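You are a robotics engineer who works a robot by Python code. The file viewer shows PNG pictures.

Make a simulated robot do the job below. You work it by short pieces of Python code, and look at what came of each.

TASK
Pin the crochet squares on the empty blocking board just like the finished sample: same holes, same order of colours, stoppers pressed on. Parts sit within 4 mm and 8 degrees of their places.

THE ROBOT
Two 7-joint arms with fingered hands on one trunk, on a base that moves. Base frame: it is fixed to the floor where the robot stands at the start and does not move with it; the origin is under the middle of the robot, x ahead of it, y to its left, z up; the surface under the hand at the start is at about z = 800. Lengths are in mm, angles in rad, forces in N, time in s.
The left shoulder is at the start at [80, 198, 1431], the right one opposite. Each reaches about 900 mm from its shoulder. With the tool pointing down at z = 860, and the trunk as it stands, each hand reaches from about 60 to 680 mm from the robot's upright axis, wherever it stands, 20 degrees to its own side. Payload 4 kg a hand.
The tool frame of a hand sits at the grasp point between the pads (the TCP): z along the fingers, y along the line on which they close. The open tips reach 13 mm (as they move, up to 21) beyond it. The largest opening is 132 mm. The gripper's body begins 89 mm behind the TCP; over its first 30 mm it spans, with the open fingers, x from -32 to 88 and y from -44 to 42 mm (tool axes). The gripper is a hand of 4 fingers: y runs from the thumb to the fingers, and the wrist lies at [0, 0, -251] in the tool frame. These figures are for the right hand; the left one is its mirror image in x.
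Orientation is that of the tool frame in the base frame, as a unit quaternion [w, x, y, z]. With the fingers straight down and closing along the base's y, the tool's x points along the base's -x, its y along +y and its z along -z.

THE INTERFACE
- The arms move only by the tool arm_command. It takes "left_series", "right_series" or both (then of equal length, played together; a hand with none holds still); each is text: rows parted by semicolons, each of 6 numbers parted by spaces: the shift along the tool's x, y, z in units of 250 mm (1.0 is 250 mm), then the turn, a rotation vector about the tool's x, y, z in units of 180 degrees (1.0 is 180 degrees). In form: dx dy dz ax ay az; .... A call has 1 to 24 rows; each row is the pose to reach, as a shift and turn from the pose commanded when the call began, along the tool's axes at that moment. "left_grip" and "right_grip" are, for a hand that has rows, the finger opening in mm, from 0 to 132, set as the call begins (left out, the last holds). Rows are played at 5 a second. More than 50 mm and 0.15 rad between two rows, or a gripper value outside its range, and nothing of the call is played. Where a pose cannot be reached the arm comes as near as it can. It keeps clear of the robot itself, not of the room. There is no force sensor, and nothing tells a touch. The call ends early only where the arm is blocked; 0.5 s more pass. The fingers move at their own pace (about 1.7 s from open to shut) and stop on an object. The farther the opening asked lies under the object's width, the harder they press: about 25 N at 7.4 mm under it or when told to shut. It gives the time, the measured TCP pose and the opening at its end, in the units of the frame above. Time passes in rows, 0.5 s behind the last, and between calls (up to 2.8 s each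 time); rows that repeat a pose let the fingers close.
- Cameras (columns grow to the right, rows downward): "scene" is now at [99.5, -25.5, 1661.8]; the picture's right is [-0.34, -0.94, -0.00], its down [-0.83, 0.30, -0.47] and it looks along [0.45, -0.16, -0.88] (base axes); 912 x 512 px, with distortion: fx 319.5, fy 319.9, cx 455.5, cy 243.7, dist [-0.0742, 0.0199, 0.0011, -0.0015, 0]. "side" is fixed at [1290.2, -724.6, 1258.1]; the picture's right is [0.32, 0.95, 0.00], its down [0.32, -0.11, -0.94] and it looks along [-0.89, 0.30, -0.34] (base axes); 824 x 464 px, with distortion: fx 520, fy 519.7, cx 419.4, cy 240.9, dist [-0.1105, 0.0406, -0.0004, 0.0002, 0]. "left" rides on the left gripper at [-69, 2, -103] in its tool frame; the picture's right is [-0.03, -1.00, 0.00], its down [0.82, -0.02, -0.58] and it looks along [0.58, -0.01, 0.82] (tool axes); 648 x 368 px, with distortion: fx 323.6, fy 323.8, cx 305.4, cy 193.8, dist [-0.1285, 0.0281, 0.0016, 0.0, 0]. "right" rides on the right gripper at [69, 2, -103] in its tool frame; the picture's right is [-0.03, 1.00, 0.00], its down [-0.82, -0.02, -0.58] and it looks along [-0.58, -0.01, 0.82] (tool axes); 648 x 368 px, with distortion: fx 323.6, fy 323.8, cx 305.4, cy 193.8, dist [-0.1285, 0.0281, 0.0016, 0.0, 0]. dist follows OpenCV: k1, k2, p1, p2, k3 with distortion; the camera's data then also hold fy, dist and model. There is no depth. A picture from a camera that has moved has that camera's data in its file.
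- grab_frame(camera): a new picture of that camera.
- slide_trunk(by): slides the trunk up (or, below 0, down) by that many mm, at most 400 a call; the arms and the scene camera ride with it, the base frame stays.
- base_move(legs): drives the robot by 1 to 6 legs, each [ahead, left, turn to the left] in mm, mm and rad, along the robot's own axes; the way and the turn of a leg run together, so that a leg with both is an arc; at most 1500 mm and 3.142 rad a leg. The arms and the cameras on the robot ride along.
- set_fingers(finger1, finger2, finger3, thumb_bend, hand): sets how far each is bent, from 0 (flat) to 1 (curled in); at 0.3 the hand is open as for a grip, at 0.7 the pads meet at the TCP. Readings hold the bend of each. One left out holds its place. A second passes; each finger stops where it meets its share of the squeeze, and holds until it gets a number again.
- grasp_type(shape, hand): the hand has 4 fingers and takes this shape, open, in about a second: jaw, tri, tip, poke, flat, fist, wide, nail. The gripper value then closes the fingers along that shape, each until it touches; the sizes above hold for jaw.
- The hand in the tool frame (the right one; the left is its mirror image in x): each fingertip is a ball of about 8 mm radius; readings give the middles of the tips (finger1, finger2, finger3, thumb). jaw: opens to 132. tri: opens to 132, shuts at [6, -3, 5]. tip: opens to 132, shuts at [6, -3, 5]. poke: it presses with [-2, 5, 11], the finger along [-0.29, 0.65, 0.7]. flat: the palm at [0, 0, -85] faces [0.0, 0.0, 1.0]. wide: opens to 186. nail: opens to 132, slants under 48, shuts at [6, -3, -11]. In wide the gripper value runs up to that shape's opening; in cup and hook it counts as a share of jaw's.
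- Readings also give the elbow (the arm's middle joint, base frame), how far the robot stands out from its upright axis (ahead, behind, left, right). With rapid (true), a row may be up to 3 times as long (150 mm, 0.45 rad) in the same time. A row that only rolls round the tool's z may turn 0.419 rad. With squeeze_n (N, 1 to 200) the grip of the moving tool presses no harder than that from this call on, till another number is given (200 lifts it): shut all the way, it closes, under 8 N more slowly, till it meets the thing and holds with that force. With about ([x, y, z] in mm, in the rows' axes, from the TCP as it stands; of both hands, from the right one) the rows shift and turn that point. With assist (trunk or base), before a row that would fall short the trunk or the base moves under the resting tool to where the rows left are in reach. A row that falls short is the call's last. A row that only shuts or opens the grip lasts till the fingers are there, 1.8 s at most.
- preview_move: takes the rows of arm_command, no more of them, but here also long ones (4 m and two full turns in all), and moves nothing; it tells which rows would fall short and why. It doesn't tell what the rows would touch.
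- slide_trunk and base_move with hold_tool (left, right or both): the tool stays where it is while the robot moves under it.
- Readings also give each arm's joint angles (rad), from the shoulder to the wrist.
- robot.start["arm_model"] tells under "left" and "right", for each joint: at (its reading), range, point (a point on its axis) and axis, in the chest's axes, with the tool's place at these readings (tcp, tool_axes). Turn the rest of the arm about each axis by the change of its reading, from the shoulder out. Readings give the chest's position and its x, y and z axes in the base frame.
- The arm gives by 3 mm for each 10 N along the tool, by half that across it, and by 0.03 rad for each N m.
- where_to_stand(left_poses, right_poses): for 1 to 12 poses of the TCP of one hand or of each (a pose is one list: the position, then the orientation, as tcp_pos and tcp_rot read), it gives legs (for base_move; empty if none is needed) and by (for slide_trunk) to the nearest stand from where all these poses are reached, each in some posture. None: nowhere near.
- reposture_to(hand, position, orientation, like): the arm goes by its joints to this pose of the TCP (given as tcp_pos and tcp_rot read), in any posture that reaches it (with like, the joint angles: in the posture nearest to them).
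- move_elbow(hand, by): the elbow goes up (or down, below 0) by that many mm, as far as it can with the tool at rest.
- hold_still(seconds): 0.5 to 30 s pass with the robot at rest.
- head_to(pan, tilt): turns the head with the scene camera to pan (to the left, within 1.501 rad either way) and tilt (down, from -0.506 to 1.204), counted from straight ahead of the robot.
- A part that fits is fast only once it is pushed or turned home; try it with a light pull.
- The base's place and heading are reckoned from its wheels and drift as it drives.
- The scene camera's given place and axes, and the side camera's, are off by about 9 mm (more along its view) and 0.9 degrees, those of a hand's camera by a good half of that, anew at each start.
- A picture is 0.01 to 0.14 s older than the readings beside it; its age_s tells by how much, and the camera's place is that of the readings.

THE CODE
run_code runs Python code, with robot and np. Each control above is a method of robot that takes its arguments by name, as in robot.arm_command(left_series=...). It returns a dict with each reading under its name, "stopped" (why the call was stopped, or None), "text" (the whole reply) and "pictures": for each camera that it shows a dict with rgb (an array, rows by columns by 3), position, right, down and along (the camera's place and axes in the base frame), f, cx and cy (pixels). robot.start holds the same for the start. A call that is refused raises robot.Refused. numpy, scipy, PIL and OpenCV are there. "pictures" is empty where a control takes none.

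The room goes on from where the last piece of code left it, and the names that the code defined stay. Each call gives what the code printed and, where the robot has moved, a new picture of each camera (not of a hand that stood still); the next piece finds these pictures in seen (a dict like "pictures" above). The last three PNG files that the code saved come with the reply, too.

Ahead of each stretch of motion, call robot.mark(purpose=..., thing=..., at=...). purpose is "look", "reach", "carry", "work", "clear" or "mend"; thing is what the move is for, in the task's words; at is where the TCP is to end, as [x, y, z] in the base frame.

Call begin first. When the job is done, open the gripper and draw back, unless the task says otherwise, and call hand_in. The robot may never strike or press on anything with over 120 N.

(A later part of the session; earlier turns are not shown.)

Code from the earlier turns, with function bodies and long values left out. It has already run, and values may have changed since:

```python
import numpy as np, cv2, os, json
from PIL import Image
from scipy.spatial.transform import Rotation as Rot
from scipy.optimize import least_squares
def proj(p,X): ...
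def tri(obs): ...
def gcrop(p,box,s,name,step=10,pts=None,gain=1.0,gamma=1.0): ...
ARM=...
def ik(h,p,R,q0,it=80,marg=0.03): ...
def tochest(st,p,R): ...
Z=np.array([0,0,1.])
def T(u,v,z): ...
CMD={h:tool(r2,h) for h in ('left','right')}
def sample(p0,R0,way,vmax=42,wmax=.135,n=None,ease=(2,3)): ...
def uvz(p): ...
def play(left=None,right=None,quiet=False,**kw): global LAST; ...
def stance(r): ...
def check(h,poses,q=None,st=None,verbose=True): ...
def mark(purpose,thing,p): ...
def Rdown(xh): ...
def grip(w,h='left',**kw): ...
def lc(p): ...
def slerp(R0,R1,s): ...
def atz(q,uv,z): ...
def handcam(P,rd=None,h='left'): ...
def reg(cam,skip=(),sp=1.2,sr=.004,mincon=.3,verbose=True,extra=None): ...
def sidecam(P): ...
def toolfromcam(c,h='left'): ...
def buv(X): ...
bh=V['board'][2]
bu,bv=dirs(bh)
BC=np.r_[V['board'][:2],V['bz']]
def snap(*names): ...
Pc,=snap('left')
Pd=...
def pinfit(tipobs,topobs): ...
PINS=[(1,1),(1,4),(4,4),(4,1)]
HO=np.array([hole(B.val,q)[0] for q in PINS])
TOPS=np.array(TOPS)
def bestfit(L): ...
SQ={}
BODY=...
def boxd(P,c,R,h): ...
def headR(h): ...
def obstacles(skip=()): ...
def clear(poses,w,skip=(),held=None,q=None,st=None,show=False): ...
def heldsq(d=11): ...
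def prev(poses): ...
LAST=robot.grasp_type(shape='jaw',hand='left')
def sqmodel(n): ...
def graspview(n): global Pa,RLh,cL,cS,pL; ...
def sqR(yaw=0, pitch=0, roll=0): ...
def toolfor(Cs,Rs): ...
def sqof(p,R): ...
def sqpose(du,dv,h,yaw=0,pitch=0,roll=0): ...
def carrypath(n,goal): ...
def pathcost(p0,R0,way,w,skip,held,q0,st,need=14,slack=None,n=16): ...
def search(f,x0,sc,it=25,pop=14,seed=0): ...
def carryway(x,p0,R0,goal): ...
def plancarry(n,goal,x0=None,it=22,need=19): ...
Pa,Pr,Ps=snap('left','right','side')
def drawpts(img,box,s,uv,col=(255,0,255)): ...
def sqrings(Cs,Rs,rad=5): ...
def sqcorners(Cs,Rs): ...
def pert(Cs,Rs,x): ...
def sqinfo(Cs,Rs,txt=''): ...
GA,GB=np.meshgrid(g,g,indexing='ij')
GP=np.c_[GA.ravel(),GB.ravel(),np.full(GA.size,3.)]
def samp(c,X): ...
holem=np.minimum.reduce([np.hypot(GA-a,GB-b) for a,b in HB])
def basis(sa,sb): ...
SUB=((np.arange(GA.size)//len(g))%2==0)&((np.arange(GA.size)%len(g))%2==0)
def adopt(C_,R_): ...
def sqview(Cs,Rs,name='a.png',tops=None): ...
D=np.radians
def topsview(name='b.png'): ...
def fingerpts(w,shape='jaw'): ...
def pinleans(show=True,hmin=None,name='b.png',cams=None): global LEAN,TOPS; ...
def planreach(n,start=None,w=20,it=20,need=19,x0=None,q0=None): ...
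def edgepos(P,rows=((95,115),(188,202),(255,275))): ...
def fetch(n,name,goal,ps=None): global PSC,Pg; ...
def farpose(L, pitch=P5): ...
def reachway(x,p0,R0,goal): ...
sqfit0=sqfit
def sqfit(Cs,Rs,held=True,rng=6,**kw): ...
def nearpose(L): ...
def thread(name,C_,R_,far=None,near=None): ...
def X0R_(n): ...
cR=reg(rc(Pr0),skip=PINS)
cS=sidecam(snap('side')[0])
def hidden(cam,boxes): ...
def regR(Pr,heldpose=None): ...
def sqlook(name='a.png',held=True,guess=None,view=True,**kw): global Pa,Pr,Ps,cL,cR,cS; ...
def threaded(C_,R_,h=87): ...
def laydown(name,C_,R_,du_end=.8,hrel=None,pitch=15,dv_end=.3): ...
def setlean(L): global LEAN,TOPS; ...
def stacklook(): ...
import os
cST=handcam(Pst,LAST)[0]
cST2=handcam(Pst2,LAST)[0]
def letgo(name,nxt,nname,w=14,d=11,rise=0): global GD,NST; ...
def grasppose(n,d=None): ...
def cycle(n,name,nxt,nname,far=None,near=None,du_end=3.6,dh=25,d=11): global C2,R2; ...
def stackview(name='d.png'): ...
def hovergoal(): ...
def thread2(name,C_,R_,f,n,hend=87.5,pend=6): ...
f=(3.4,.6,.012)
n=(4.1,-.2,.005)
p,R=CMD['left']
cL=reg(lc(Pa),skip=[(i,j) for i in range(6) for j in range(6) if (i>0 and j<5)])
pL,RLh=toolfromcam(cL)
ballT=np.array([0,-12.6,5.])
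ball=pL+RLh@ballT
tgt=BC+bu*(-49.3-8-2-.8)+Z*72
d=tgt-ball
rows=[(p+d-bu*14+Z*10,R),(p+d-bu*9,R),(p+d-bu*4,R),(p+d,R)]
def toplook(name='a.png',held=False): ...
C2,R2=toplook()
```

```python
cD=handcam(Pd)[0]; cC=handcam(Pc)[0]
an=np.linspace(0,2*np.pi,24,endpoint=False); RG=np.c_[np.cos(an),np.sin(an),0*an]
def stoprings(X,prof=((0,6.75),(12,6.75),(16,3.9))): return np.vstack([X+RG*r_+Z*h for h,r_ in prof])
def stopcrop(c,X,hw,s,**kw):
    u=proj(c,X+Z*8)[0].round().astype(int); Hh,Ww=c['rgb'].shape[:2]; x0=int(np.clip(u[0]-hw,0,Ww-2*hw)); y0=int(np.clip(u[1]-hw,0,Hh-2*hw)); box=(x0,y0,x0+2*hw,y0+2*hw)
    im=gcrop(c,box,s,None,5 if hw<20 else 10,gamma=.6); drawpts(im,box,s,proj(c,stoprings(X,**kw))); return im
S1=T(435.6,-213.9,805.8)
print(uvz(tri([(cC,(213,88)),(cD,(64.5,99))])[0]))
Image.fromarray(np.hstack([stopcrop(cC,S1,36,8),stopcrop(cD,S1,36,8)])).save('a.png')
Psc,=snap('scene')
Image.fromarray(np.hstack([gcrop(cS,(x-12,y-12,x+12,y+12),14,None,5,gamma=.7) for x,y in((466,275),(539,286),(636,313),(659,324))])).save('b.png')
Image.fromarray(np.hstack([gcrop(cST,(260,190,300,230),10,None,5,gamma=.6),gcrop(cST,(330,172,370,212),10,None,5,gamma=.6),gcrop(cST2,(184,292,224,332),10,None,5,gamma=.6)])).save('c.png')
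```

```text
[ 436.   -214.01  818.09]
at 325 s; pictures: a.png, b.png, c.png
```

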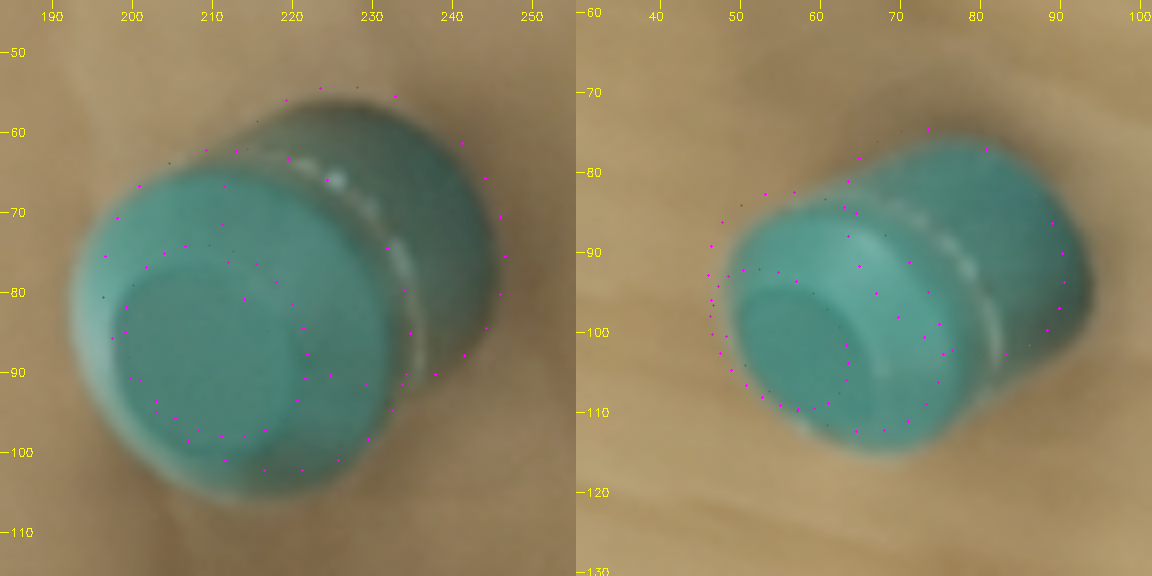

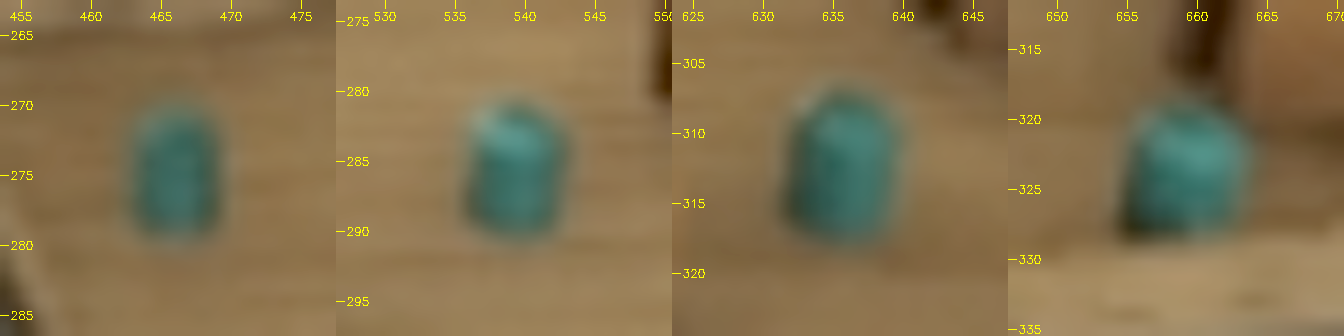

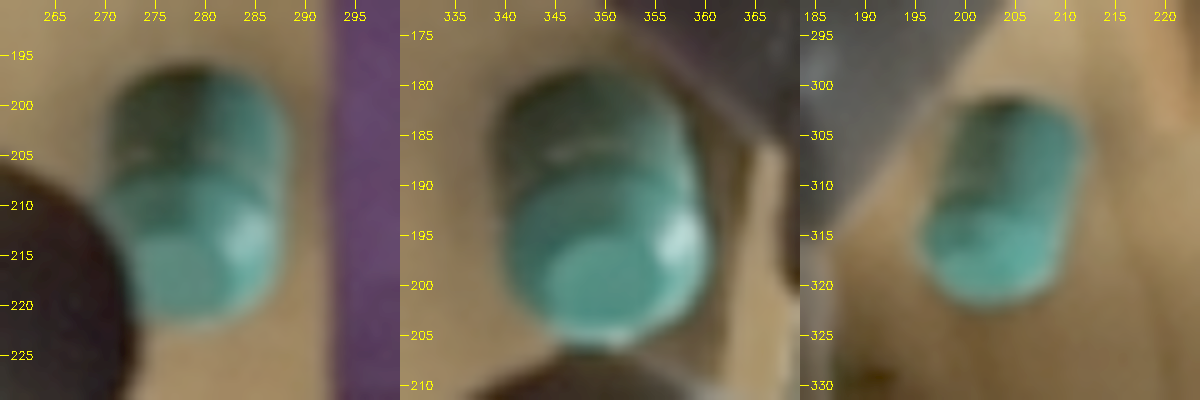

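```python
ST={}
for k,obs in {1:[(cS,(466.1,274.7)),(cC,None)],2:[(cS,(539.2,285.8)),(cST2,(202.3,318.5))],3:[(cS,(635.6,312.8)),(cST,(277.5,217.3))],4:[(cS,(659.3,324.0)),(cST,(349.8,200.2))]}.items():
    if k==1: ST[k]=S1; print(proj(cS,S1+Z*8)); continue
    f=lambda x:np.r_[proj(cS,np.r_[x[:2],x[2]+8])[0]-obs[0][1],proj(obs[1][0],np.r_[x[:2],x[2]+16])[0]-obs[1][1],(x[2]-805.8)*3]
    s=least_squares(f,np.r_[T(600,0,806)]); ST[k]=s.x; print(k,uvz(s.x).round(1),s.fun.round(1))
def boxedges(c_,R,h):
    t=np.linspace(-1,1,9); o=[]
    for sa in(-1,1):
        for z in (1,-1):
            o+=[c_+R@(np.array([sa,x,z])*h) for x in t]+[c_+R@(np.array([x,sa,z])*h) for x in t[::2]]
    return np.array(o)
ims=[]
for c in (cST2,cST):
    box=(0,0,648,368); im=gcrop(c,box,2,None,50,gamma=.6)
    for n in SQ: 
        P=boxedges(SQ[n][0]*[1,1,0]+Z*815.5,headR(SQ[n][1]),np.array([8,30,9.5])); drawpts(im,box,2,proj(c,P))
    for uu,zz,col in ((706,806,(255,255,0)),(706,815,(0,255,255)),(712,815,(0,255,255))): drawpts(im,box,2,proj(c,np.array([T(uu-(v-74)*.026,v,zz) for v in range(-240,200,8)])),col)
    ims.append(im[:,100:1100])
Image.fromarray(np.vstack(ims)).save('a.png')
```

```text
[[466.28 274.3 ]]
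2 [509.6 -78.1 805.7] [ 0.5 -0.5  0.   0.4 -0.2]
3 [645.2  58.5 805.8] [-0.3 -1.   0.2 -0.1 -0.1]
4 [693.9  76.3 805.8] [-1.1 -0.1  0.3 -0.4  0.1]
at 325 s; pictures: a.png
```

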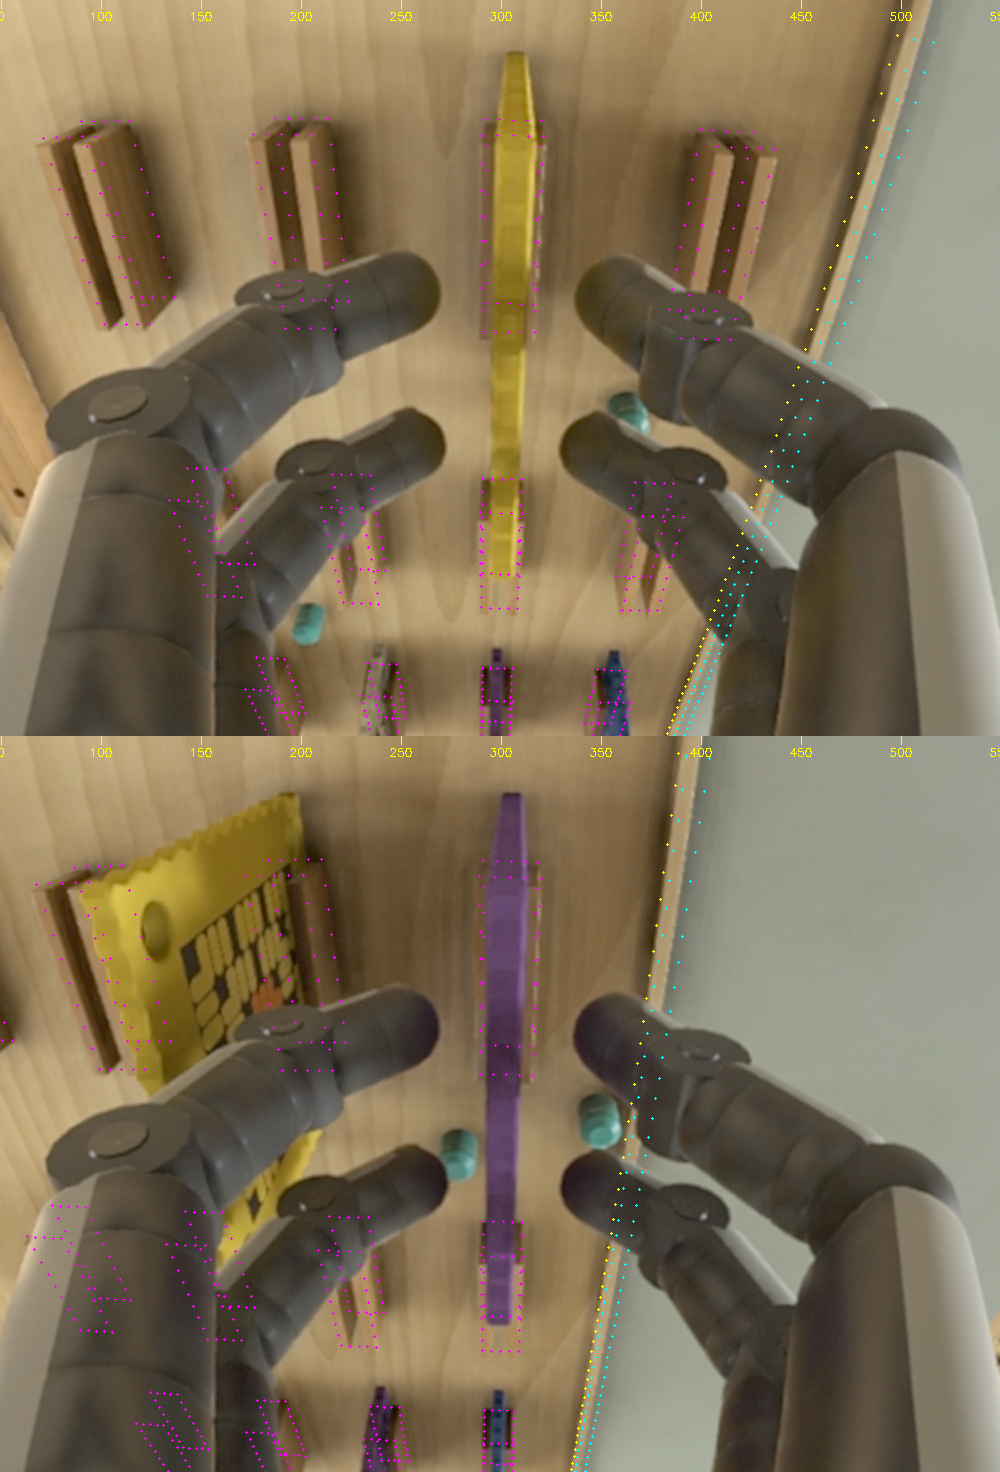

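```python
for uv in ((131,50),(129,150)): print('right rim inner foot',uvz(atz(cD,uv,805.8)).round(1))
for uv in ((442,60),(445,140)): print('near rim inner',uvz(atz(cC,uv,805.8)).round(1))
def trayobs(skipst=None):
    ob={}
    for n in SQ: ob['hold'+n]=(SQ[n][0]*[1,1,0]+Z*815.5,headR(SQ[n][1]),np.array([8,29.5,9.5]))
    ob['farrim']=(T(708,74,807),headR(-.213+.026),np.array([2.7,400,8.])); ob['rightrim']=(T(436,-248,807),headR(-.213+.026),np.array([300,2.7,8.]))
    ob['pinholder']=(T(393,82,815),headR(-.19),np.array([12,78,12.]))
    for k,X in ST.items():
        if k!=skipst and k in STL: ob['st%d'%k]=(X+Z*8,np.eye(3),np.array([6.5,6.5,8.]))
    return ob
STL={1,2,3,4}
def stoppose(X,heading,pair,tilt=0,hz=10.3):
    R=Rdown(heading)@Rot.from_rotvec([0,tilt,0]).as_matrix(); return X+Z*hz-R@np.array([18.*pair,0,5]),R
def fine(w):
    S=fingerpts(w); return S
q_rd=np.array([0.0,0.3,0.25,1.4,2.1,2.55,-1.1]); st0=stance(LAST)
for k in (1,2,3,4):
    ob=trayobs(k); res=[]
    for pair in(-1,1):
        for hdg in range(120,341,10):
            for tl in (0,10,20):
                p,R=stoppose(ST[k],D(hdg)-.213,pair,tilt=-pair*D(tl)*-1)
                oth=p+R@[-18.*pair,0,5]
                if oth[2]<ST[k][2]+10.2: p,R=stoppose(ST[k],D(hdg)-.213,pair,tilt=-pair*D(tl))
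                S=fingerpts(22); P=S[:,:3]@R.T+p; cl=min((boxd(P,*b)-S[:,3]).min() for b in ob.values())
                if cl>4:
                    q0=q_rd.copy(); q0[6]+=D(hdg-270)
                    q,e=ik('left',*tochest(st0,p,R),q0,80); m=np.minimum(q-ARM['left']['rg'][:,0],ARM['left']['rg'][:,1]-q).min()
                    res.append((pair,hdg,tl,round(cl,1),round(e*300,1),round(m,2)))
    print(k,[r_ for r_ in res if r_[4]<1 and r_[2]==0]); print('   tilted',[r_[:4] for r_ in res if r_[4]<1 and r_[2]>0 and r_[3]>6][:30]); print('   out of reach',[r_ for r_ in res if r_[4]>=1 and r_[2]==0])
```

```text
right rim inner foot [ 461.  -238.5  805.8]
right rim inner foot [ 410.9 -240.6  805.8]
near rim inner [ 363.3 -205.8  805.8]
near rim inner [ 362.7 -177.3  805.8]
1 [(-1, 130, 0, np.float64(6.3), np.float64(0.0), np.float64(0.03)), (-1, 140, 0, np.float64(6.5), np.float64(0.0), np.float64(0.07)), (-1, 150, 0, np.float64(4.4), np.float64(0.0), np.float64(0.23)), (1, 220, 0, np.float64(5.8), np.float64(0.0), np.float64(0.51)), (1, 230, 0, np.float64(6.1), np.float64(0.0), np.float64(0.51)), (1, 290, 0, np.float64(9.3), np.float64(0.0), np.float64(0.52)), (1, 300, 0, np.float64(7.3), np.float64(0.0), np.float64(0.52)), (1, 310, 0, np.float64(6.3), np.float64(0.0), np.float64(0.52)), (1, 320, 0, np.float64(6.5), np.float64(0.0), np.float64(0.52)), (1, 330, 0, np.float64(4.4), np.float64(0.0), np.float64(0.52))]
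   tilted [(-1, 120, 10, np.float64(8.5)), (-1, 120, 20, np.float64(9.5)), (-1, 130, 10, np.float64(6.2)), (-1, 130, 20, np.float64(6.4)), (1, 230, 10, np.float64(6.5)), (1, 230, 20, np.float64(6.3)), (1, 270, 20, np.float64(7.8)), (1, 280, 10, np.float64(6.7)), (1, 280, 20, np.float64(10.9)), (1, 290, 10, np.float64(11.5)), (1, 290, 20, np.float64(12.6)), (1, 300, 10, np.float64(8.5)), (1, 300, 20, np.float64(9.5)), (1, 310, 10, np.float64(6.2)), (1, 310, 20, np.float64(6.4))]
   out of reach [(-1, 120, 0, np.float64(7.3), np.float64(1.0), np.float64(0.03))]
2 [(-1, 230, 0, np.float64(5.0), np.float64(0.0), np.float64(0.54)), (-1, 240, 0, np.float64(4.5), np.float64(0.0), np.float64(0.54)), (-1, 310, 0, np.float64(6.0), np.float64(0.0), np.float64(0.56)), (1, 230, 0, np.float64(5.0), np.float64(0.0), np.float64(0.56)), (1, 240, 0, np.float64(4.6), np.float64(0.0), np.float64(0.56)), (1, 310, 0, np.float64(6.0), np.float64(0.0), np.float64(0.55))]
   tilted [(-1, 190, 20, np.float64(9.2)), (-1, 200, 20, np.float64(7.0)), (-1, 240, 10, np.float64(7.0)), (-1, 250, 20, np.float64(7.9)), (-1, 290, 20, np.float64(7.7)), (-1, 300, 10, np.float64(6.5)), (-1, 340, 20, np.float64(6.2)), (1, 160, 20, np.float64(6.2)), (1, 170, 20, np.float64(9.3)), (1, 180, 20, np.float64(6.4)), (1, 230, 10, np.float64(6.2)), (1, 230, 20, np.float64(7.7)), (1, 240, 10, np.float64(6.6)), (1, 240, 20, np.float64(8.3)), (1, 300, 20, np.float64(6.7)), (1, 310, 10, np.float64(7.0)), (1, 310, 20, np.float64(8.3))]
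   out of reach [(-1, 130, 0, np.float64(6.0), np.float64(37.5), np.float64(0.03)), (1, 130, 0, np.float64(6.0), np.float64(20.7), np.float64(0.03))]
3 [(-1, 220, 0, np.float64(4.6), np.float64(0.0), np.float64(0.36)), (1, 320, 0, np.float64(5.5), np.float64(0.0), np.float64(0.34)), (1, 330, 0, np.float64(5.2), np.float64(0.0), np.float64(0.35))]
   tilted [(-1, 140, 20, np.float64(7.8)), (-1, 150, 10, np.float64(6.4)), (-1, 220, 10, np.float64(6.1)), (1, 320, 10, np.float64(7.3)), (1, 320, 20, np.float64(7.8)), (1, 330, 10, np.float64(6.4))]
   out of reach [(-1, 140, 0, np.float64(5.5), np.float64(37.4), np.float64(0.03)), (-1, 150, 0, np.float64(5.2), np.float64(2.2), np.float64(0.03))]
4 []
   tilted []
   out of reach []
at 325 s; pictures: none, as the robot has not moved
```

```python
def trayobs(skipst=None):
    ob={}
    for n in SQ: ob['hold'+n]=(SQ[n][0]*[1,1,0]+Z*815.5,headR(SQ[n][1]),np.array([8,29.5,9.5]))
    ob['farrim']=(T(708,74,807),headR(-.213+.026),np.array([2.7,400,8.])); ob['rightrim']=(T(436,-242.2,807),headR(-.213+.035),np.array([300,2.7,8.]))
    ob['pinholder']=(T(393,82,815),headR(-.19),np.array([12,78,12.]))
    for k,X in ST.items():
        if k!=skipst and k in STL: ob['st%d'%k]=(X+Z*8,np.eye(3),np.array([6.5,6.5,8.]))
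    return ob
def stoppose(X,heading,pair,tilt=0,hz=10.3):
    # tilt>0 raises the pair that does not pinch
    R=Rdown(heading)@Rot.from_rotvec([0,pair*tilt,0]).as_matrix(); return X+Z*hz-R@np.array([18.*pair,0,5]),R
p,R=stoppose(ST[1],0,1,.3); print((p+R@[-18,0,5])[2]-ST[1][2])
```

```text
-0.3387274398082809
at 325 s; pictures: none, as the robot has not moved
```

```python
def stoppose(X,heading,pair,tilt=0,hz=10.3):
    R=Rdown(heading)@Rot.from_rotvec([0,-pair*tilt,0]).as_matrix(); return X+Z*hz-R@np.array([18.*pair,0,5]),R
def scan(k,w=20,tls=(0,10,15,20,25,30),thr=3,top=14):
    ob=trayobs(k); res=[]
    for pair in(-1,1):
        for hdg in range(110,351,5):
            for tl in tls:
                p,R=stoppose(ST[k],D(hdg)-.213,pair,D(tl)); S=fingerpts(w); P=S[:,:3]@R.T+p; ds={n:(boxd(P,*b)-S[:,3]).min() for n,b in ob.items()}; n=min(ds,key=ds.get)
                if ds[n]>thr:
                    q0=q_rd.copy(); q0[6]+=D(hdg-270); q,e=ik('left',*tochest(st0,p,R),q0,80); m=np.minimum(q-ARM['left']['rg'][:,0],ARM['left']['rg'][:,1]-q).min()
                    res.append((pair,hdg,tl,round(float(ds[n]),1),n,round(float(e*300),1),round(float(m),2)))
    for tl in tls:
        print(k,tl,sorted([r_ for r_ in res if r_[2]==tl],key=lambda r_:-r_[3]+min(r_[5],3))[:3])
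for k in (4,3,2,1): scan(k,thr=1.5 if k==4 else 4,tls=(0,10,15,20,25,30) if k==4 else (0,10))
```

```text
4 0 [(1, 180, 0, 2.6, 'farrim', 28.5, 0.16), (1, 185, 0, 1.9, 'farrim', 28.9, 0.16)]
4 10 [(1, 180, 10, 2.6, 'farrim', 0.0, 0.09), (1, 185, 10, 1.9, 'farrim', 0.0, 0.1)]
4 15 [(1, 180, 15, 2.6, 'farrim', 0.0, 0.05), (1, 185, 15, 1.9, 'farrim', 0.1, 0.07)]
4 20 [(1, 185, 20, 1.9, 'farrim', 0.8, 0.03), (1, 180, 20, 2.6, 'farrim', 7.0, 0.03)]
4 25 [(1, 180, 25, 2.6, 'farrim', 22.4, 0.03), (1, 185, 25, 1.9, 'farrim', 14.4, 0.03)]
4 30 [(1, 180, 30, 2.6, 'farrim', 38.0, 0.03), (1, 185, 30, 1.9, 'farrim', 28.3, 0.03), (-1, 180, 30, 1.6, 'farrim', 112.6, 0.12)]
3 0 [(1, 325, 0, 7.3, 'hold23', 0.0, 0.35), (1, 320, 0, 6.0, 'hold23', 0.0, 0.34), (1, 330, 0, 5.8, 'hold23', 0.0, 0.35)]
3 10 [(1, 325, 10, 8.7, 'hold23', 0.0, 0.36), (1, 320, 10, 7.7, 'hold23', 0.0, 0.37), (-1, 150, 10, 7.0, 'hold23', 0.1, 0.05)]
2 0 [(-1, 305, 0, 7.9, 'hold00', 0.0, 0.56), (-1, 235, 0, 7.5, 'hold10', 0.0, 0.54), (1, 235, 0, 7.5, 'hold10', 0.0, 0.56)]
2 10 [(1, 235, 10, 8.9, 'hold11', 0.1, 0.58), (-1, 240, 10, 7.5, 'hold10', 0.0, 0.37), (1, 305, 10, 7.4, 'hold10', 0.0, 0.44)]
1 0 [(1, 290, 0, 10.1, 'hold00', 0.0, 0.52), (1, 295, 0, 9.4, 'hold00', 0.0, 0.52), (1, 300, 0, 7.8, 'rightrim', 0.0, 0.52)]
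1 10 [(1, 290, 10, 10.3, 'rightrim', 0.0, 0.34), (1, 285, 10, 9.4, 'hold00', 0.0, 0.36), (1, 295, 10, 8.6, 'rightrim', 0.0, 0.31)]
at 325 s; pictures: none, as the robot has not moved
```

```python
obstacles0=obstacles
SKIPST=None; DONE=[]
def obstacles(skip=()):
    ob=obstacles0(skip); ob.pop('tray')
    for n in list(ob):
        if n.startswith('hold'): ob.pop(n)
    ob.update({('t_'+k):v for k,v in trayobs(SKIPST).items()})
    for i in DONE: ob['cap%d'%i]=(HO[i]+Z*93,headR(bh),np.array([10,10,9.]))
    return ob
for i,h in enumerate(HO):
    for hdg,tl in ((270,0),(250,0),(230,0),(270,10),(230,10),(200,10)):
        ps=[stoppose(h+Z*z,D(hdg)+bh,1,D(tl)) for z in (108,82)]; q0=q_rd.copy(); q0[6]+=D(hdg-270); q0[0]=-.55
        o=check('left',ps,q=q0,verbose=False); ob=obstacles(['pins']); S=np.vstack([fingerpts(14),BODY]); cl=min((boxd(S[:,:3]@R.T+p,*ob['right'])-S[:,3]).min() for p,R in ps)
        print(PINS[i],hdg,tl,'e',[round(x[0],1) for x in o],'right',round(cl),o[1][2])
```

```text
(1, 1) 270 0 e [np.float64(0.1), np.float64(0.0)] right 52 [-0.55  0.7   0.02  1.11  2.29  2.31 -0.4 ]
(1, 1) 250 0 e [np.float64(0.0), np.float64(0.0)] right 52 [-0.55  0.73  0.    1.08  2.31  2.28 -0.74]
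(1, 1) 230 0 e [np.float64(0.0), np.float64(0.0)] right 43 [-0.55  0.76 -0.02  1.05  2.34  2.25 -1.06]
(1, 1) 270 10 e [np.float64(0.0), np.float64(0.0)] right 33 [-0.62  0.79 -0.01  0.98  2.12  2.33 -0.39]
(1, 1) 230 10 e [np.float64(0.0), np.float64(0.0)] right 27 [-0.63  0.71  0.01  1.1   2.17  2.23 -1.02]
(1, 1) 200 10 e [np.float64(0.0), np.float64(0.0)] right 23 [-0.61  0.66  0.02  1.17  2.26  2.16 -1.5 ]
(1, 4) 270 0 e [np.float64(0.0), np.float64(0.0)] right 129 [-0.41  0.56  0.1   1.24  2.2   2.44 -0.63]
(1, 4) 250 0 e [np.float64(0.0), np.float64(0.0)] right 129 [-0.41  0.59  0.08  1.21  2.22  2.41 -0.96]
(1, 4) 230 0 e [np.float64(0.0), np.float64(0.0)] right 120 [-0.41  0.61  0.07  1.19  2.24  2.38 -1.29]
(1, 4) 270 10 e [np.float64(0.0), np.float64(0.0)] right 109 [-0.49  0.61  0.09  1.15  2.    2.48 -0.64]
(1, 4) 230 10 e [np.float64(0.0), np.float64(0.0)] right 103 [-0.49  0.55  0.1   1.26  2.1   2.34 -1.23]
(1, 4) 200 10 e [np.float64(0.0), np.float64(0.0)] right 100 [-0.48  0.51  0.09  1.33  2.21  2.26 -1.7 ]
(4, 4) 270 0 e [np.float64(0.0), np.float64(0.0)] right 142 [-0.37  0.97 -0.11  0.8   2.46  2.03 -0.41]
(4, 4) 250 0 e [np.float64(0.0), np.float64(0.1)] right 142 [-0.37  1.02 -0.14  0.73  2.49  1.98 -0.73]
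(4, 4) 230 0 e [np.float64(0.0), np.float64(0.0)] right 134 [-0.37  1.08 -0.16  0.66  2.52  1.91 -1.05]
(4, 4) 270 10 e [np.float64(0.0), np.float64(0.0)] right 122 [-0.44  1.09 -0.16  0.64  2.33  1.98 -0.32]
(4, 4) 230 10 e [np.float64(0.1), np.float64(0.0)] right 117 [-0.44  0.93 -0.1   0.84  2.33  1.97 -1.02]
(4, 4) 200 10 e [np.float64(0.0), np.float64(0.0)] right 114 [-0.43  0.86 -0.07  0.93  2.4   1.94 -1.54]
(4, 1) 270 0 e [np.float64(0.0), np.float64(1.7)] right 66 [-0.49  1.27 -0.21  0.33  2.64  1.66 -0.11]
(4, 1) 250 0 e [np.float64(0.8), np.float64(8.0)] right 66 [-0.49  1.39 -0.28  0.2   2.69  1.55 -0.41]
(4, 1) 230 0 e [np.float64(7.2), np.float64(17.2)] right 57 [-0.49  1.18 -0.15  0.44  2.6   1.76 -0.84]
(4, 1) 270 10 e [np.float64(17.9), np.float64(25.1)] right 46 [-0.56  1.35 -0.26  0.26  2.49  1.69 -0.02]
(4, 1) 230 10 e [np.float64(0.1), np.float64(2.0)] right 41 [-0.56  1.27 -0.21  0.33  2.49  1.61 -0.69]
(4, 1) 200 10 e [np.float64(0.1), np.float64(0.0)] right 37 [-0.55  1.09 -0.18  0.65  2.49  1.73 -1.3 ]
at 325 s; pictures: none, as the robot has not moved
```

```python
def flow(goal,w,lead,tail,mids,held=None,skip=(),need=15,it=14,vmax=44,ease=(2,4),start=None):
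    p0,R0=start or CMD['left']; pg,Rg=goal; st=stance(LAST); q0=LAST['left_joint angles']; nm=len(mids)
    def way(x):
        return [(p0+lead,R0)]+[(x[4*i:4*i+3],slerp(R0,Rg,float(np.clip(x[4*i+3],0,1)))) for i in range(nm)]+[(pg+tail,Rg),(pg,Rg)]
    f=lambda x:pathcost(p0,R0,way(x),w,skip,held,q0,st,need=need)
    c,x=search(f,np.concatenate([np.r_[m,fr] for m,fr in mids]),[12,12,8,.06]*nm,it=it); print('cost',round(c,1))
    return sample(p0,R0,way(x),vmax=vmax,wmax=.14,ease=ease)
SKIPST=1; OFF=T(-.5,1.2,-.3)
pg,Rg=stoppose(ST[1],D(290)-.213,1); goal=(pg+Z*6-OFF,Rg)
ps=flow(goal,22,-bu*30+Z*4,Z*28,[(T(500,-350,890),.35),(T(440,-240,880),.85)])
o=clear(ps,22); print([uvz(p).round(0).tolist() for p,R in ps])
if prev(ps):
    mark('reach','first stopper',pg); play(left=ps,left_grip=22)
def teal(c):
    im=c['rgb'].astype(np.float32); return np.clip(((np.minimum(im[...,1],im[...,2]+12)-im[...,0])/(im.sum(2)/3+12)-.08)/.16,0,1)
def stoplook(k,name='a.png'):
    global cL,pL,RLh,cS,Pa
    Pa,Ps=snap('left','side'); cL,pL,RLh=handcam(Pa,LAST); cS=sidecam(Ps)
    print('stopper in tool',(RLh.T@(ST[k]-pL)).round(1),'top face at',proj(cL,ST[k]+Z*16).round(1))
    Image.fromarray(np.hstack([stopcrop(cL,ST[k],45,6),stopcrop(cS,ST[k],18,15)])).save(name)
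stoplook(1)
```

```text
cost 12.0
rows 13 ik 0.1 dq 0.22 [((np.float64(11.5), 12), 't_rightrim'), ((np.float64(12.1), 12), 't_hold00'), ((np.float64(14.0), 12), 'table'), ((np.float64(18.6), 0), 'stack')]
[[575.0, -411.0, 883.0], [556.0, -391.0, 880.0], [547.0, -373.0, 876.0], [537.0, -353.0, 871.0], [524.0, -331.0, 866.0], [505.0, -305.0, 861.0], [479.0, -275.0, 856.0], [461.0, -251.0, 854.0], [449.0, -233.0, 854.0], [441.0, -218.0, 853.0], [435.0, -207.0, 849.0], [431.0, -199.0, 838.0], [430.0, -198.0, 827.0]]
t=327.6 left uvz [ 429.7 -196.7  826.7] err [-0.2  1.5 -0.7] [-0. -4.  1.] w 23.7 q [-0.157, -0.216, 0.091, 2.002, 2.243, 2.386, -0.398] chest 1356.0
stopper in tool [18.3  0.4 20.5] top face at [[300.9 225.3]]
at 328 s; pictures: scene, left, side, a.png
```

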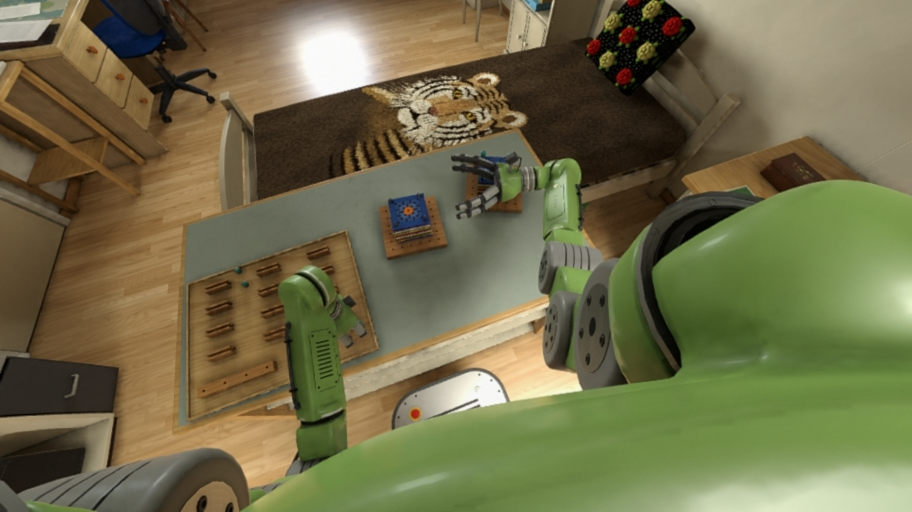

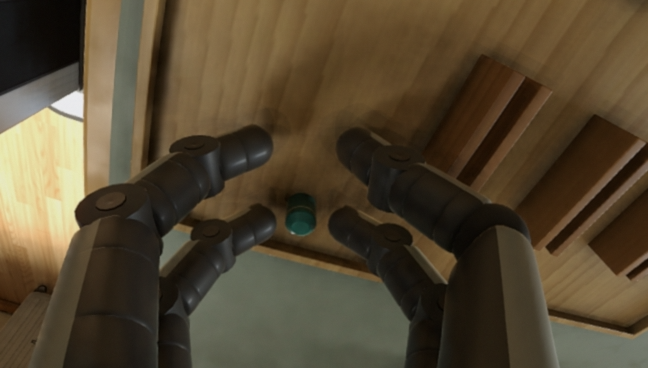

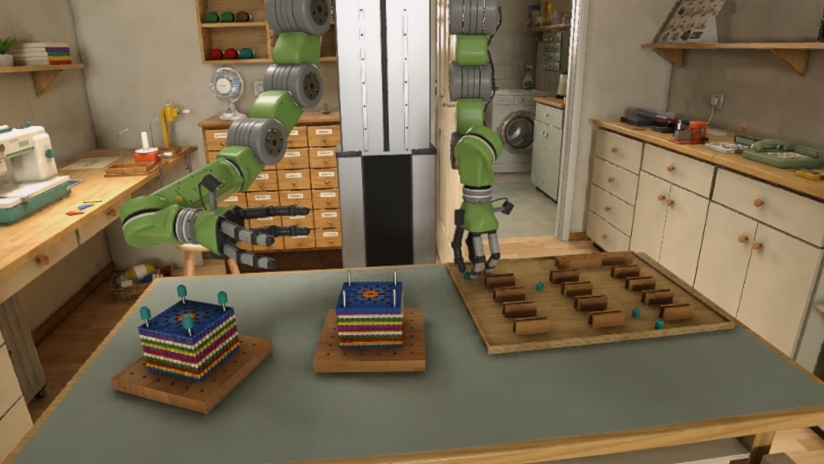

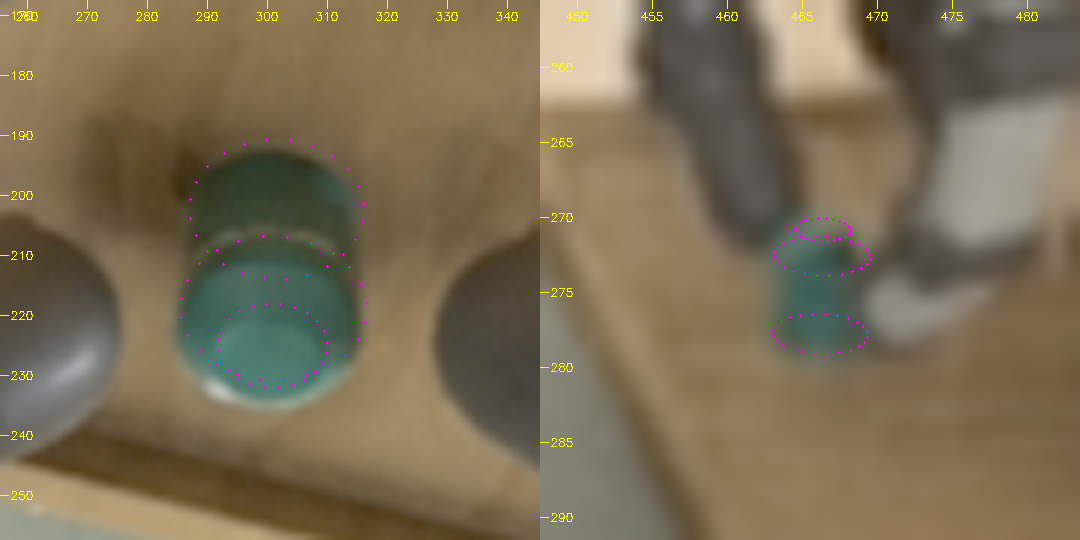

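```python
def stopgrip(k,px,name,sq=18):
    X=atz(cL,px,ST[k][2]+16)-Z*16; e=RLh.T@(X-pL); print('stopper base in tool',e.round(1))
    p,R=CMD['left']; want=pL+RLh@[18,0,5]-Z*10.0; d=X-want; print('step',uvz(d).round(1))
    mark('reach',name,p+d); play(left=[(p+d*[1,1,.5],R),(p+d,R)]); r=grip(0,squeeze_n=sq); print(r['left_fingertips'])
    P,=snap('left'); return P
Pg=stopgrip(1,(300.3,227.7),'first stopper')
gcrop(Pg,(250,150,350,260),6,'c.png',10,gamma=.55);
```

```text
stopper base in tool [19.7  0.6 20.5]
step [ 0.1 -1.8 -5.5]
t=328.4 left uvz [ 428.9 -197.7  822.2] err [-1.1  2.3  0.3] [ 1. -3.  1.] w 23.7 q [-0.162, -0.211, 0.082, 1.991, 2.257, 2.365, -0.379] chest 1356.0
t=330.1 left uvz [ 429.1 -197.8  822.4] err [-0.9  2.3  0.5] [ 1. -3.  1.] w 4.0 q [-0.162, -0.211, 0.082, 1.991, 2.257, 2.365, -0.377] chest 1356.0
[[-17.6, 3.8, 4.1], [17.9, 12.7, 4.0], [18.4, -10.3, 3.7], [-18.9, -6.0, 4.3]]
at 330 s; pictures: scene, left, side, c.png
```

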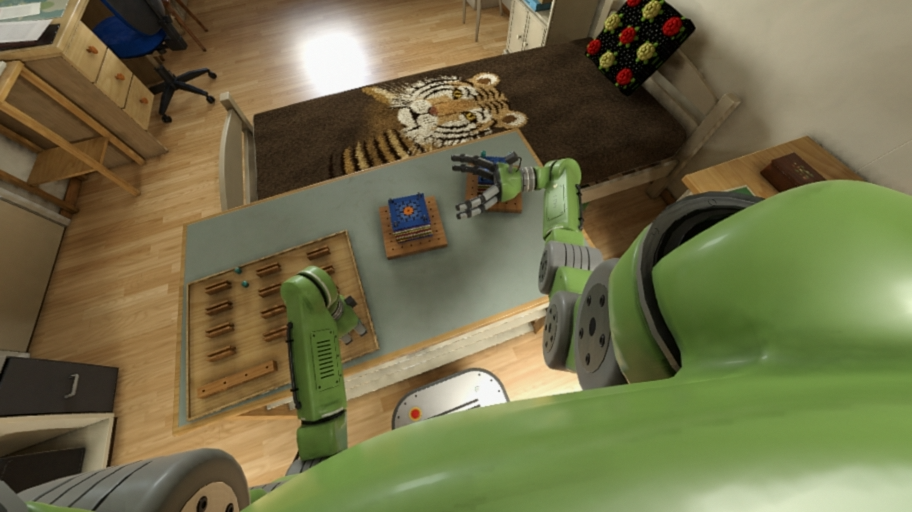

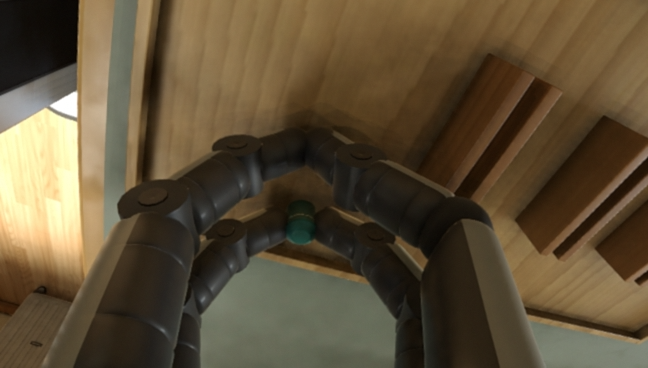

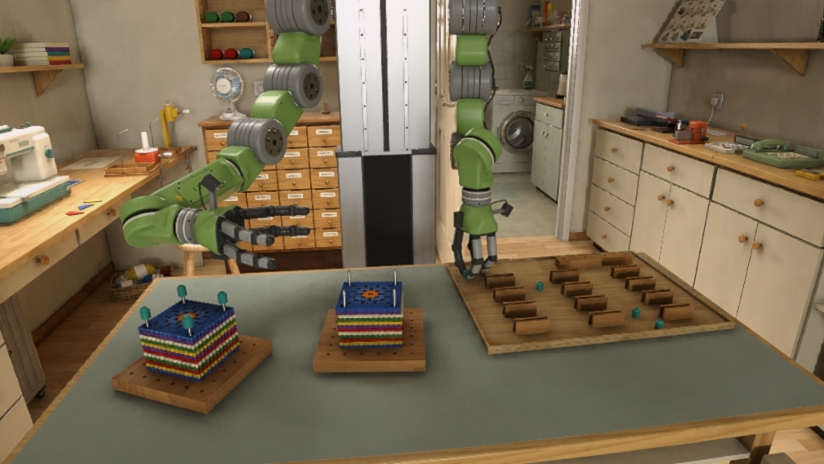

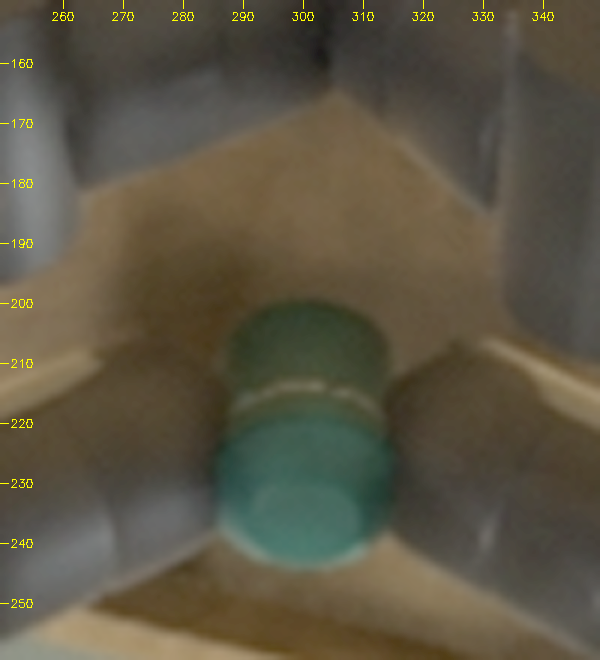

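```python
def stopcarry(k,i,hdg,name,tilt=0,mids=None,baseT=(19.0,.6,15.6)):
    global SKIPST
    R=Rdown(D(hdg)+bh)@Rot.from_rotvec([0,-D(tilt),0]).as_matrix(); bT=np.array([baseT[0],baseT[1],5])+CMD['left'][1].T@(-Z*(baseT[2]-5))
    tgt=HO[i]+LEAN[i]@np.array([bu,bv])+Z*101.5; goal=(tgt-R@bT-OFF,R); p0=CMD['left'][0]; STL.discard(k); SKIPST=None
    held=np.array([np.r_[bT+CMD['left'][1].T@Z*z,7.] for z in (7,11)])
    mids=mids or [(p0*.6+goal[0]*.4+Z*(915-(p0*.6+goal[0]*.4)[2]),.4),(p0*.15+goal[0]*.85+Z*(958-(p0*.15+goal[0]*.85)[2]),.9)]
    ps=flow(goal,4,Z*45,Z*14,mids,held=held,ease=(3,4),vmax=40,need=17); o=clear(ps,4,held=held)
    if not prev(ps): return None
    mark('carry',name,goal[0]); play(left=ps); return bT
def capview(X,i,name='a.png'):
    ims=[]
    for c,hw,s in ((cR,20,12),(cS,12,20),(cL,40,6)):
        u=proj(c,X+Z*1)[0].round().astype(int); box=(u[0]-hw,u[1]-hw,u[0]+hw,u[1]+hw); im=gcrop(c,box,s,None,5 if hw<30 else 10,gamma=.55)
        drawpts(im,box,s,proj(c,stoprings(X,prof=((0,6.9),(12.5,6.9),(16,4))))); tp=HO[i]+LEAN[i]@np.array([bu,bv])+Z*95
        drawpts(im,box,s,proj(c,np.array([HO[i]+(tp-HO[i])*f for f in(1,.94,.88,.82)])),(255,0,0)); ims.append(im)
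    Image.fromarray(np.hstack(ims)).save(name)
def caplook(i,bT,name='a.png'):
    global cR,cS,cL,Pa,Pr,Ps,pL,RLh
    Pa,Pr,Ps=snap('left','right','side'); cR=regR(Pr); cS=sidecam(Ps); cL,pL,RLh=handcam(Pa,LAST); X=pL+RLh@bT
    print('nominal base',(buv(X)-buv(HO[i])).round(1)); capview(X,i,name); return X
setlean([[-2.6,.5],[-1.2,-.3],[-1.9,0],[-2.7,1.4]])
bT=stopcarry(1,0,275,'first stopper')
if bT is not None: X=caplook(0,bT); Image.fromarray(Pr['rgb']).save('b.png')
```

```text
cost 9.3
rows 12 ik 0.0 dq 0.13 [((np.float64(6.8), 11), 'pin11'), ((np.float64(14.5), 0), 't_rightrim'), ((np.float64(16.1), 8), 'pin14'), ((np.float64(18.2), 0), 'table')]
t=333.2 left uvz [ 614.5 -436.1  937.6] err [-1.4  0.8  0. ] [-3. -0. -1.] w 3.9 q [-0.55, 0.654, 0.08, 1.182, 2.19, 2.461, -0.424] chest 1355.7
reg n 10 rms 0.095 d [ 0.9 -0.2  0.6] [-1.  -1.   1.1]
nominal base [ -3.5   0.4 102.2]
at 333 s; pictures: scene, left, side, a.png, b.png
```

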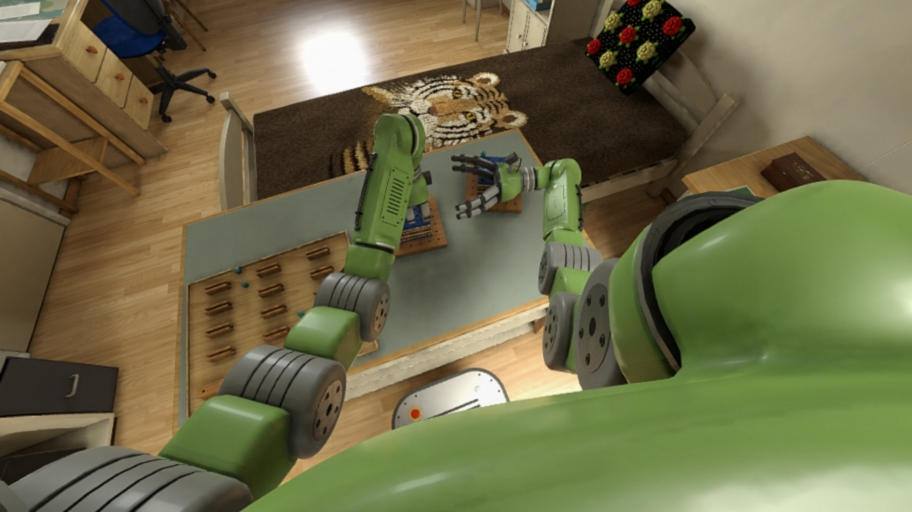

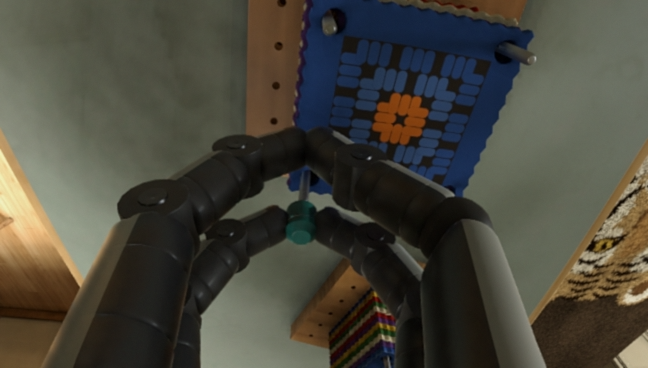

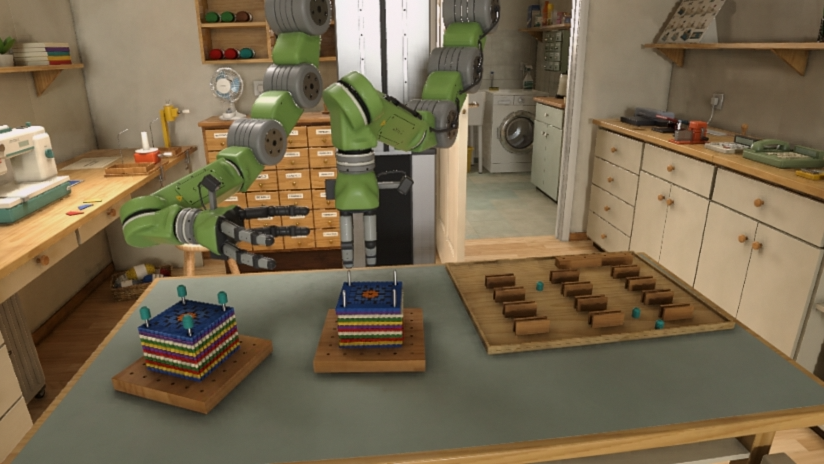

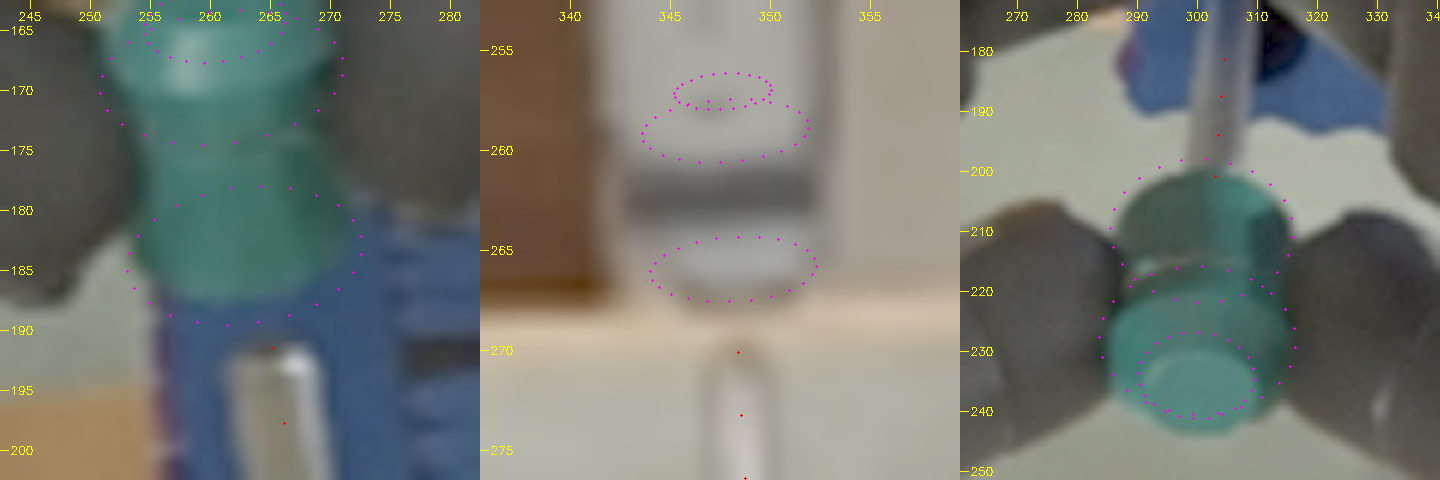

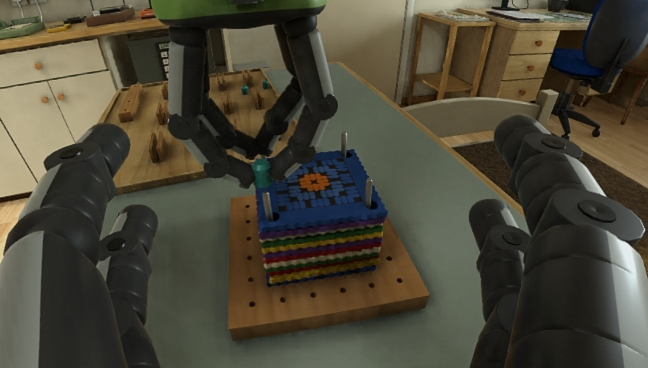

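```python
TOPSQ=(C2.copy(),R2.copy()); BASH=basis(.3,.3)
def fingermask(c,X,w=4):
    S=np.vstack([fingerpts(w),fingerpts(w+8)]); pL_,R_=toolfromcam(c); P=S[:,:3]@R_.T+pL_-c['position']; d=X-c['position']; d/=np.linalg.norm(d,axis=1)[:,None]
    t=d@P.T; dist=np.sqrt(np.maximum((P**2).sum(1)[None]-t**2,0)); return (dist-S[:,3][None]).min(1)>3.5
def reghand(c):
    Cs,Rs=TOPSQ; X=Cs+GP@Rs.T; uv=proj(c,X); A,Bb=GA.ravel(),GB.ravel()
    m=(np.abs(A)<44)&(np.abs(Bb)<44)&SUB&(holem.ravel()>11)&(uv[:,1]>4)&(uv[:,1]<364)&(uv[:,0]>4)&(uv[:,0]<644); m[m]=fingermask(c,X[m]); print('hand pts',m.sum())
    Bm=BASH[m]; Pi=np.linalg.pinv(Bm); best=(1e18,)
    for a in np.arange(-4,4.1,1):
        for b in np.arange(-4,4.1,1):
            I=samp(c,X[m]+a*bu+b*bv); e=((I-Bm@(Pi@I))**2).sum()/((I-I.mean(0))**2).sum()
            if e<best[0]: best=(e,a*bu+b*bv)
    C_,R_=sqfit0(Cs+best[1],Rs,cams=[(c,BASH)],masks=[m],pri=(1.5,.004),verbose=False)
    G=Rs@R_.T; q=dict(c); q['position']=G@(c['position']-C_)+Cs
    for k in('right','down','along'): q[k]=G@np.asarray(c[k])
    print('hand cam moved',(headR(bh).T@(Cs-C_)).round(2),(Rot.from_matrix(G).as_rotvec()*1000).round(1)); return q
C2,R2=sqfit(*TOPSQ,held=False,pri=(1,.005),masks=[(np.abs(GA.ravel())<44)&(np.abs(GB.ravel())<44)&SUB&(holem.ravel()>9)&(GA.ravel()>-15),(np.abs(GA.ravel())<44)&(np.abs(GB.ravel())<44)&SUB&(holem.ravel()>9)])
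cL=reghand(cL); pL,RLh=toolfromcam(cL); print('tool-cmd',uvz(pL-CMD['left'][0]))
Image.fromarray(np.hstack([gcrop(cR,(246,152,280,200),18,None,5,gamma=.55),gcrop(cL,(274,176,328,248),12,None,5,gamma=.55)])).save('a.png')
print(proj(cL,TOPS).round(1))
```

```text
coarse [-0.  0. -0.]
fit shift [ 0.07  0.05 -0.1 ] [ 0.02  0.09 -0.09] res [6.8 6.4] sd [0.06 0.06 0.05] it 4
 centre [ 0.67 -0.8  68.43] yaw,pitch,roll [-0.92  0.28  0.09]
hand pts 4230
hand cam moved [-0.43  1.06 -0.01] [-0.2  0.2  0.3]
tool-cmd [-1.67  2.34  0.34]
[[303.7 202.8]
 [330.7  27.4]
 [530.4  59.8]
 [459.1 215.8]]
at 333 s; pictures: a.png
```

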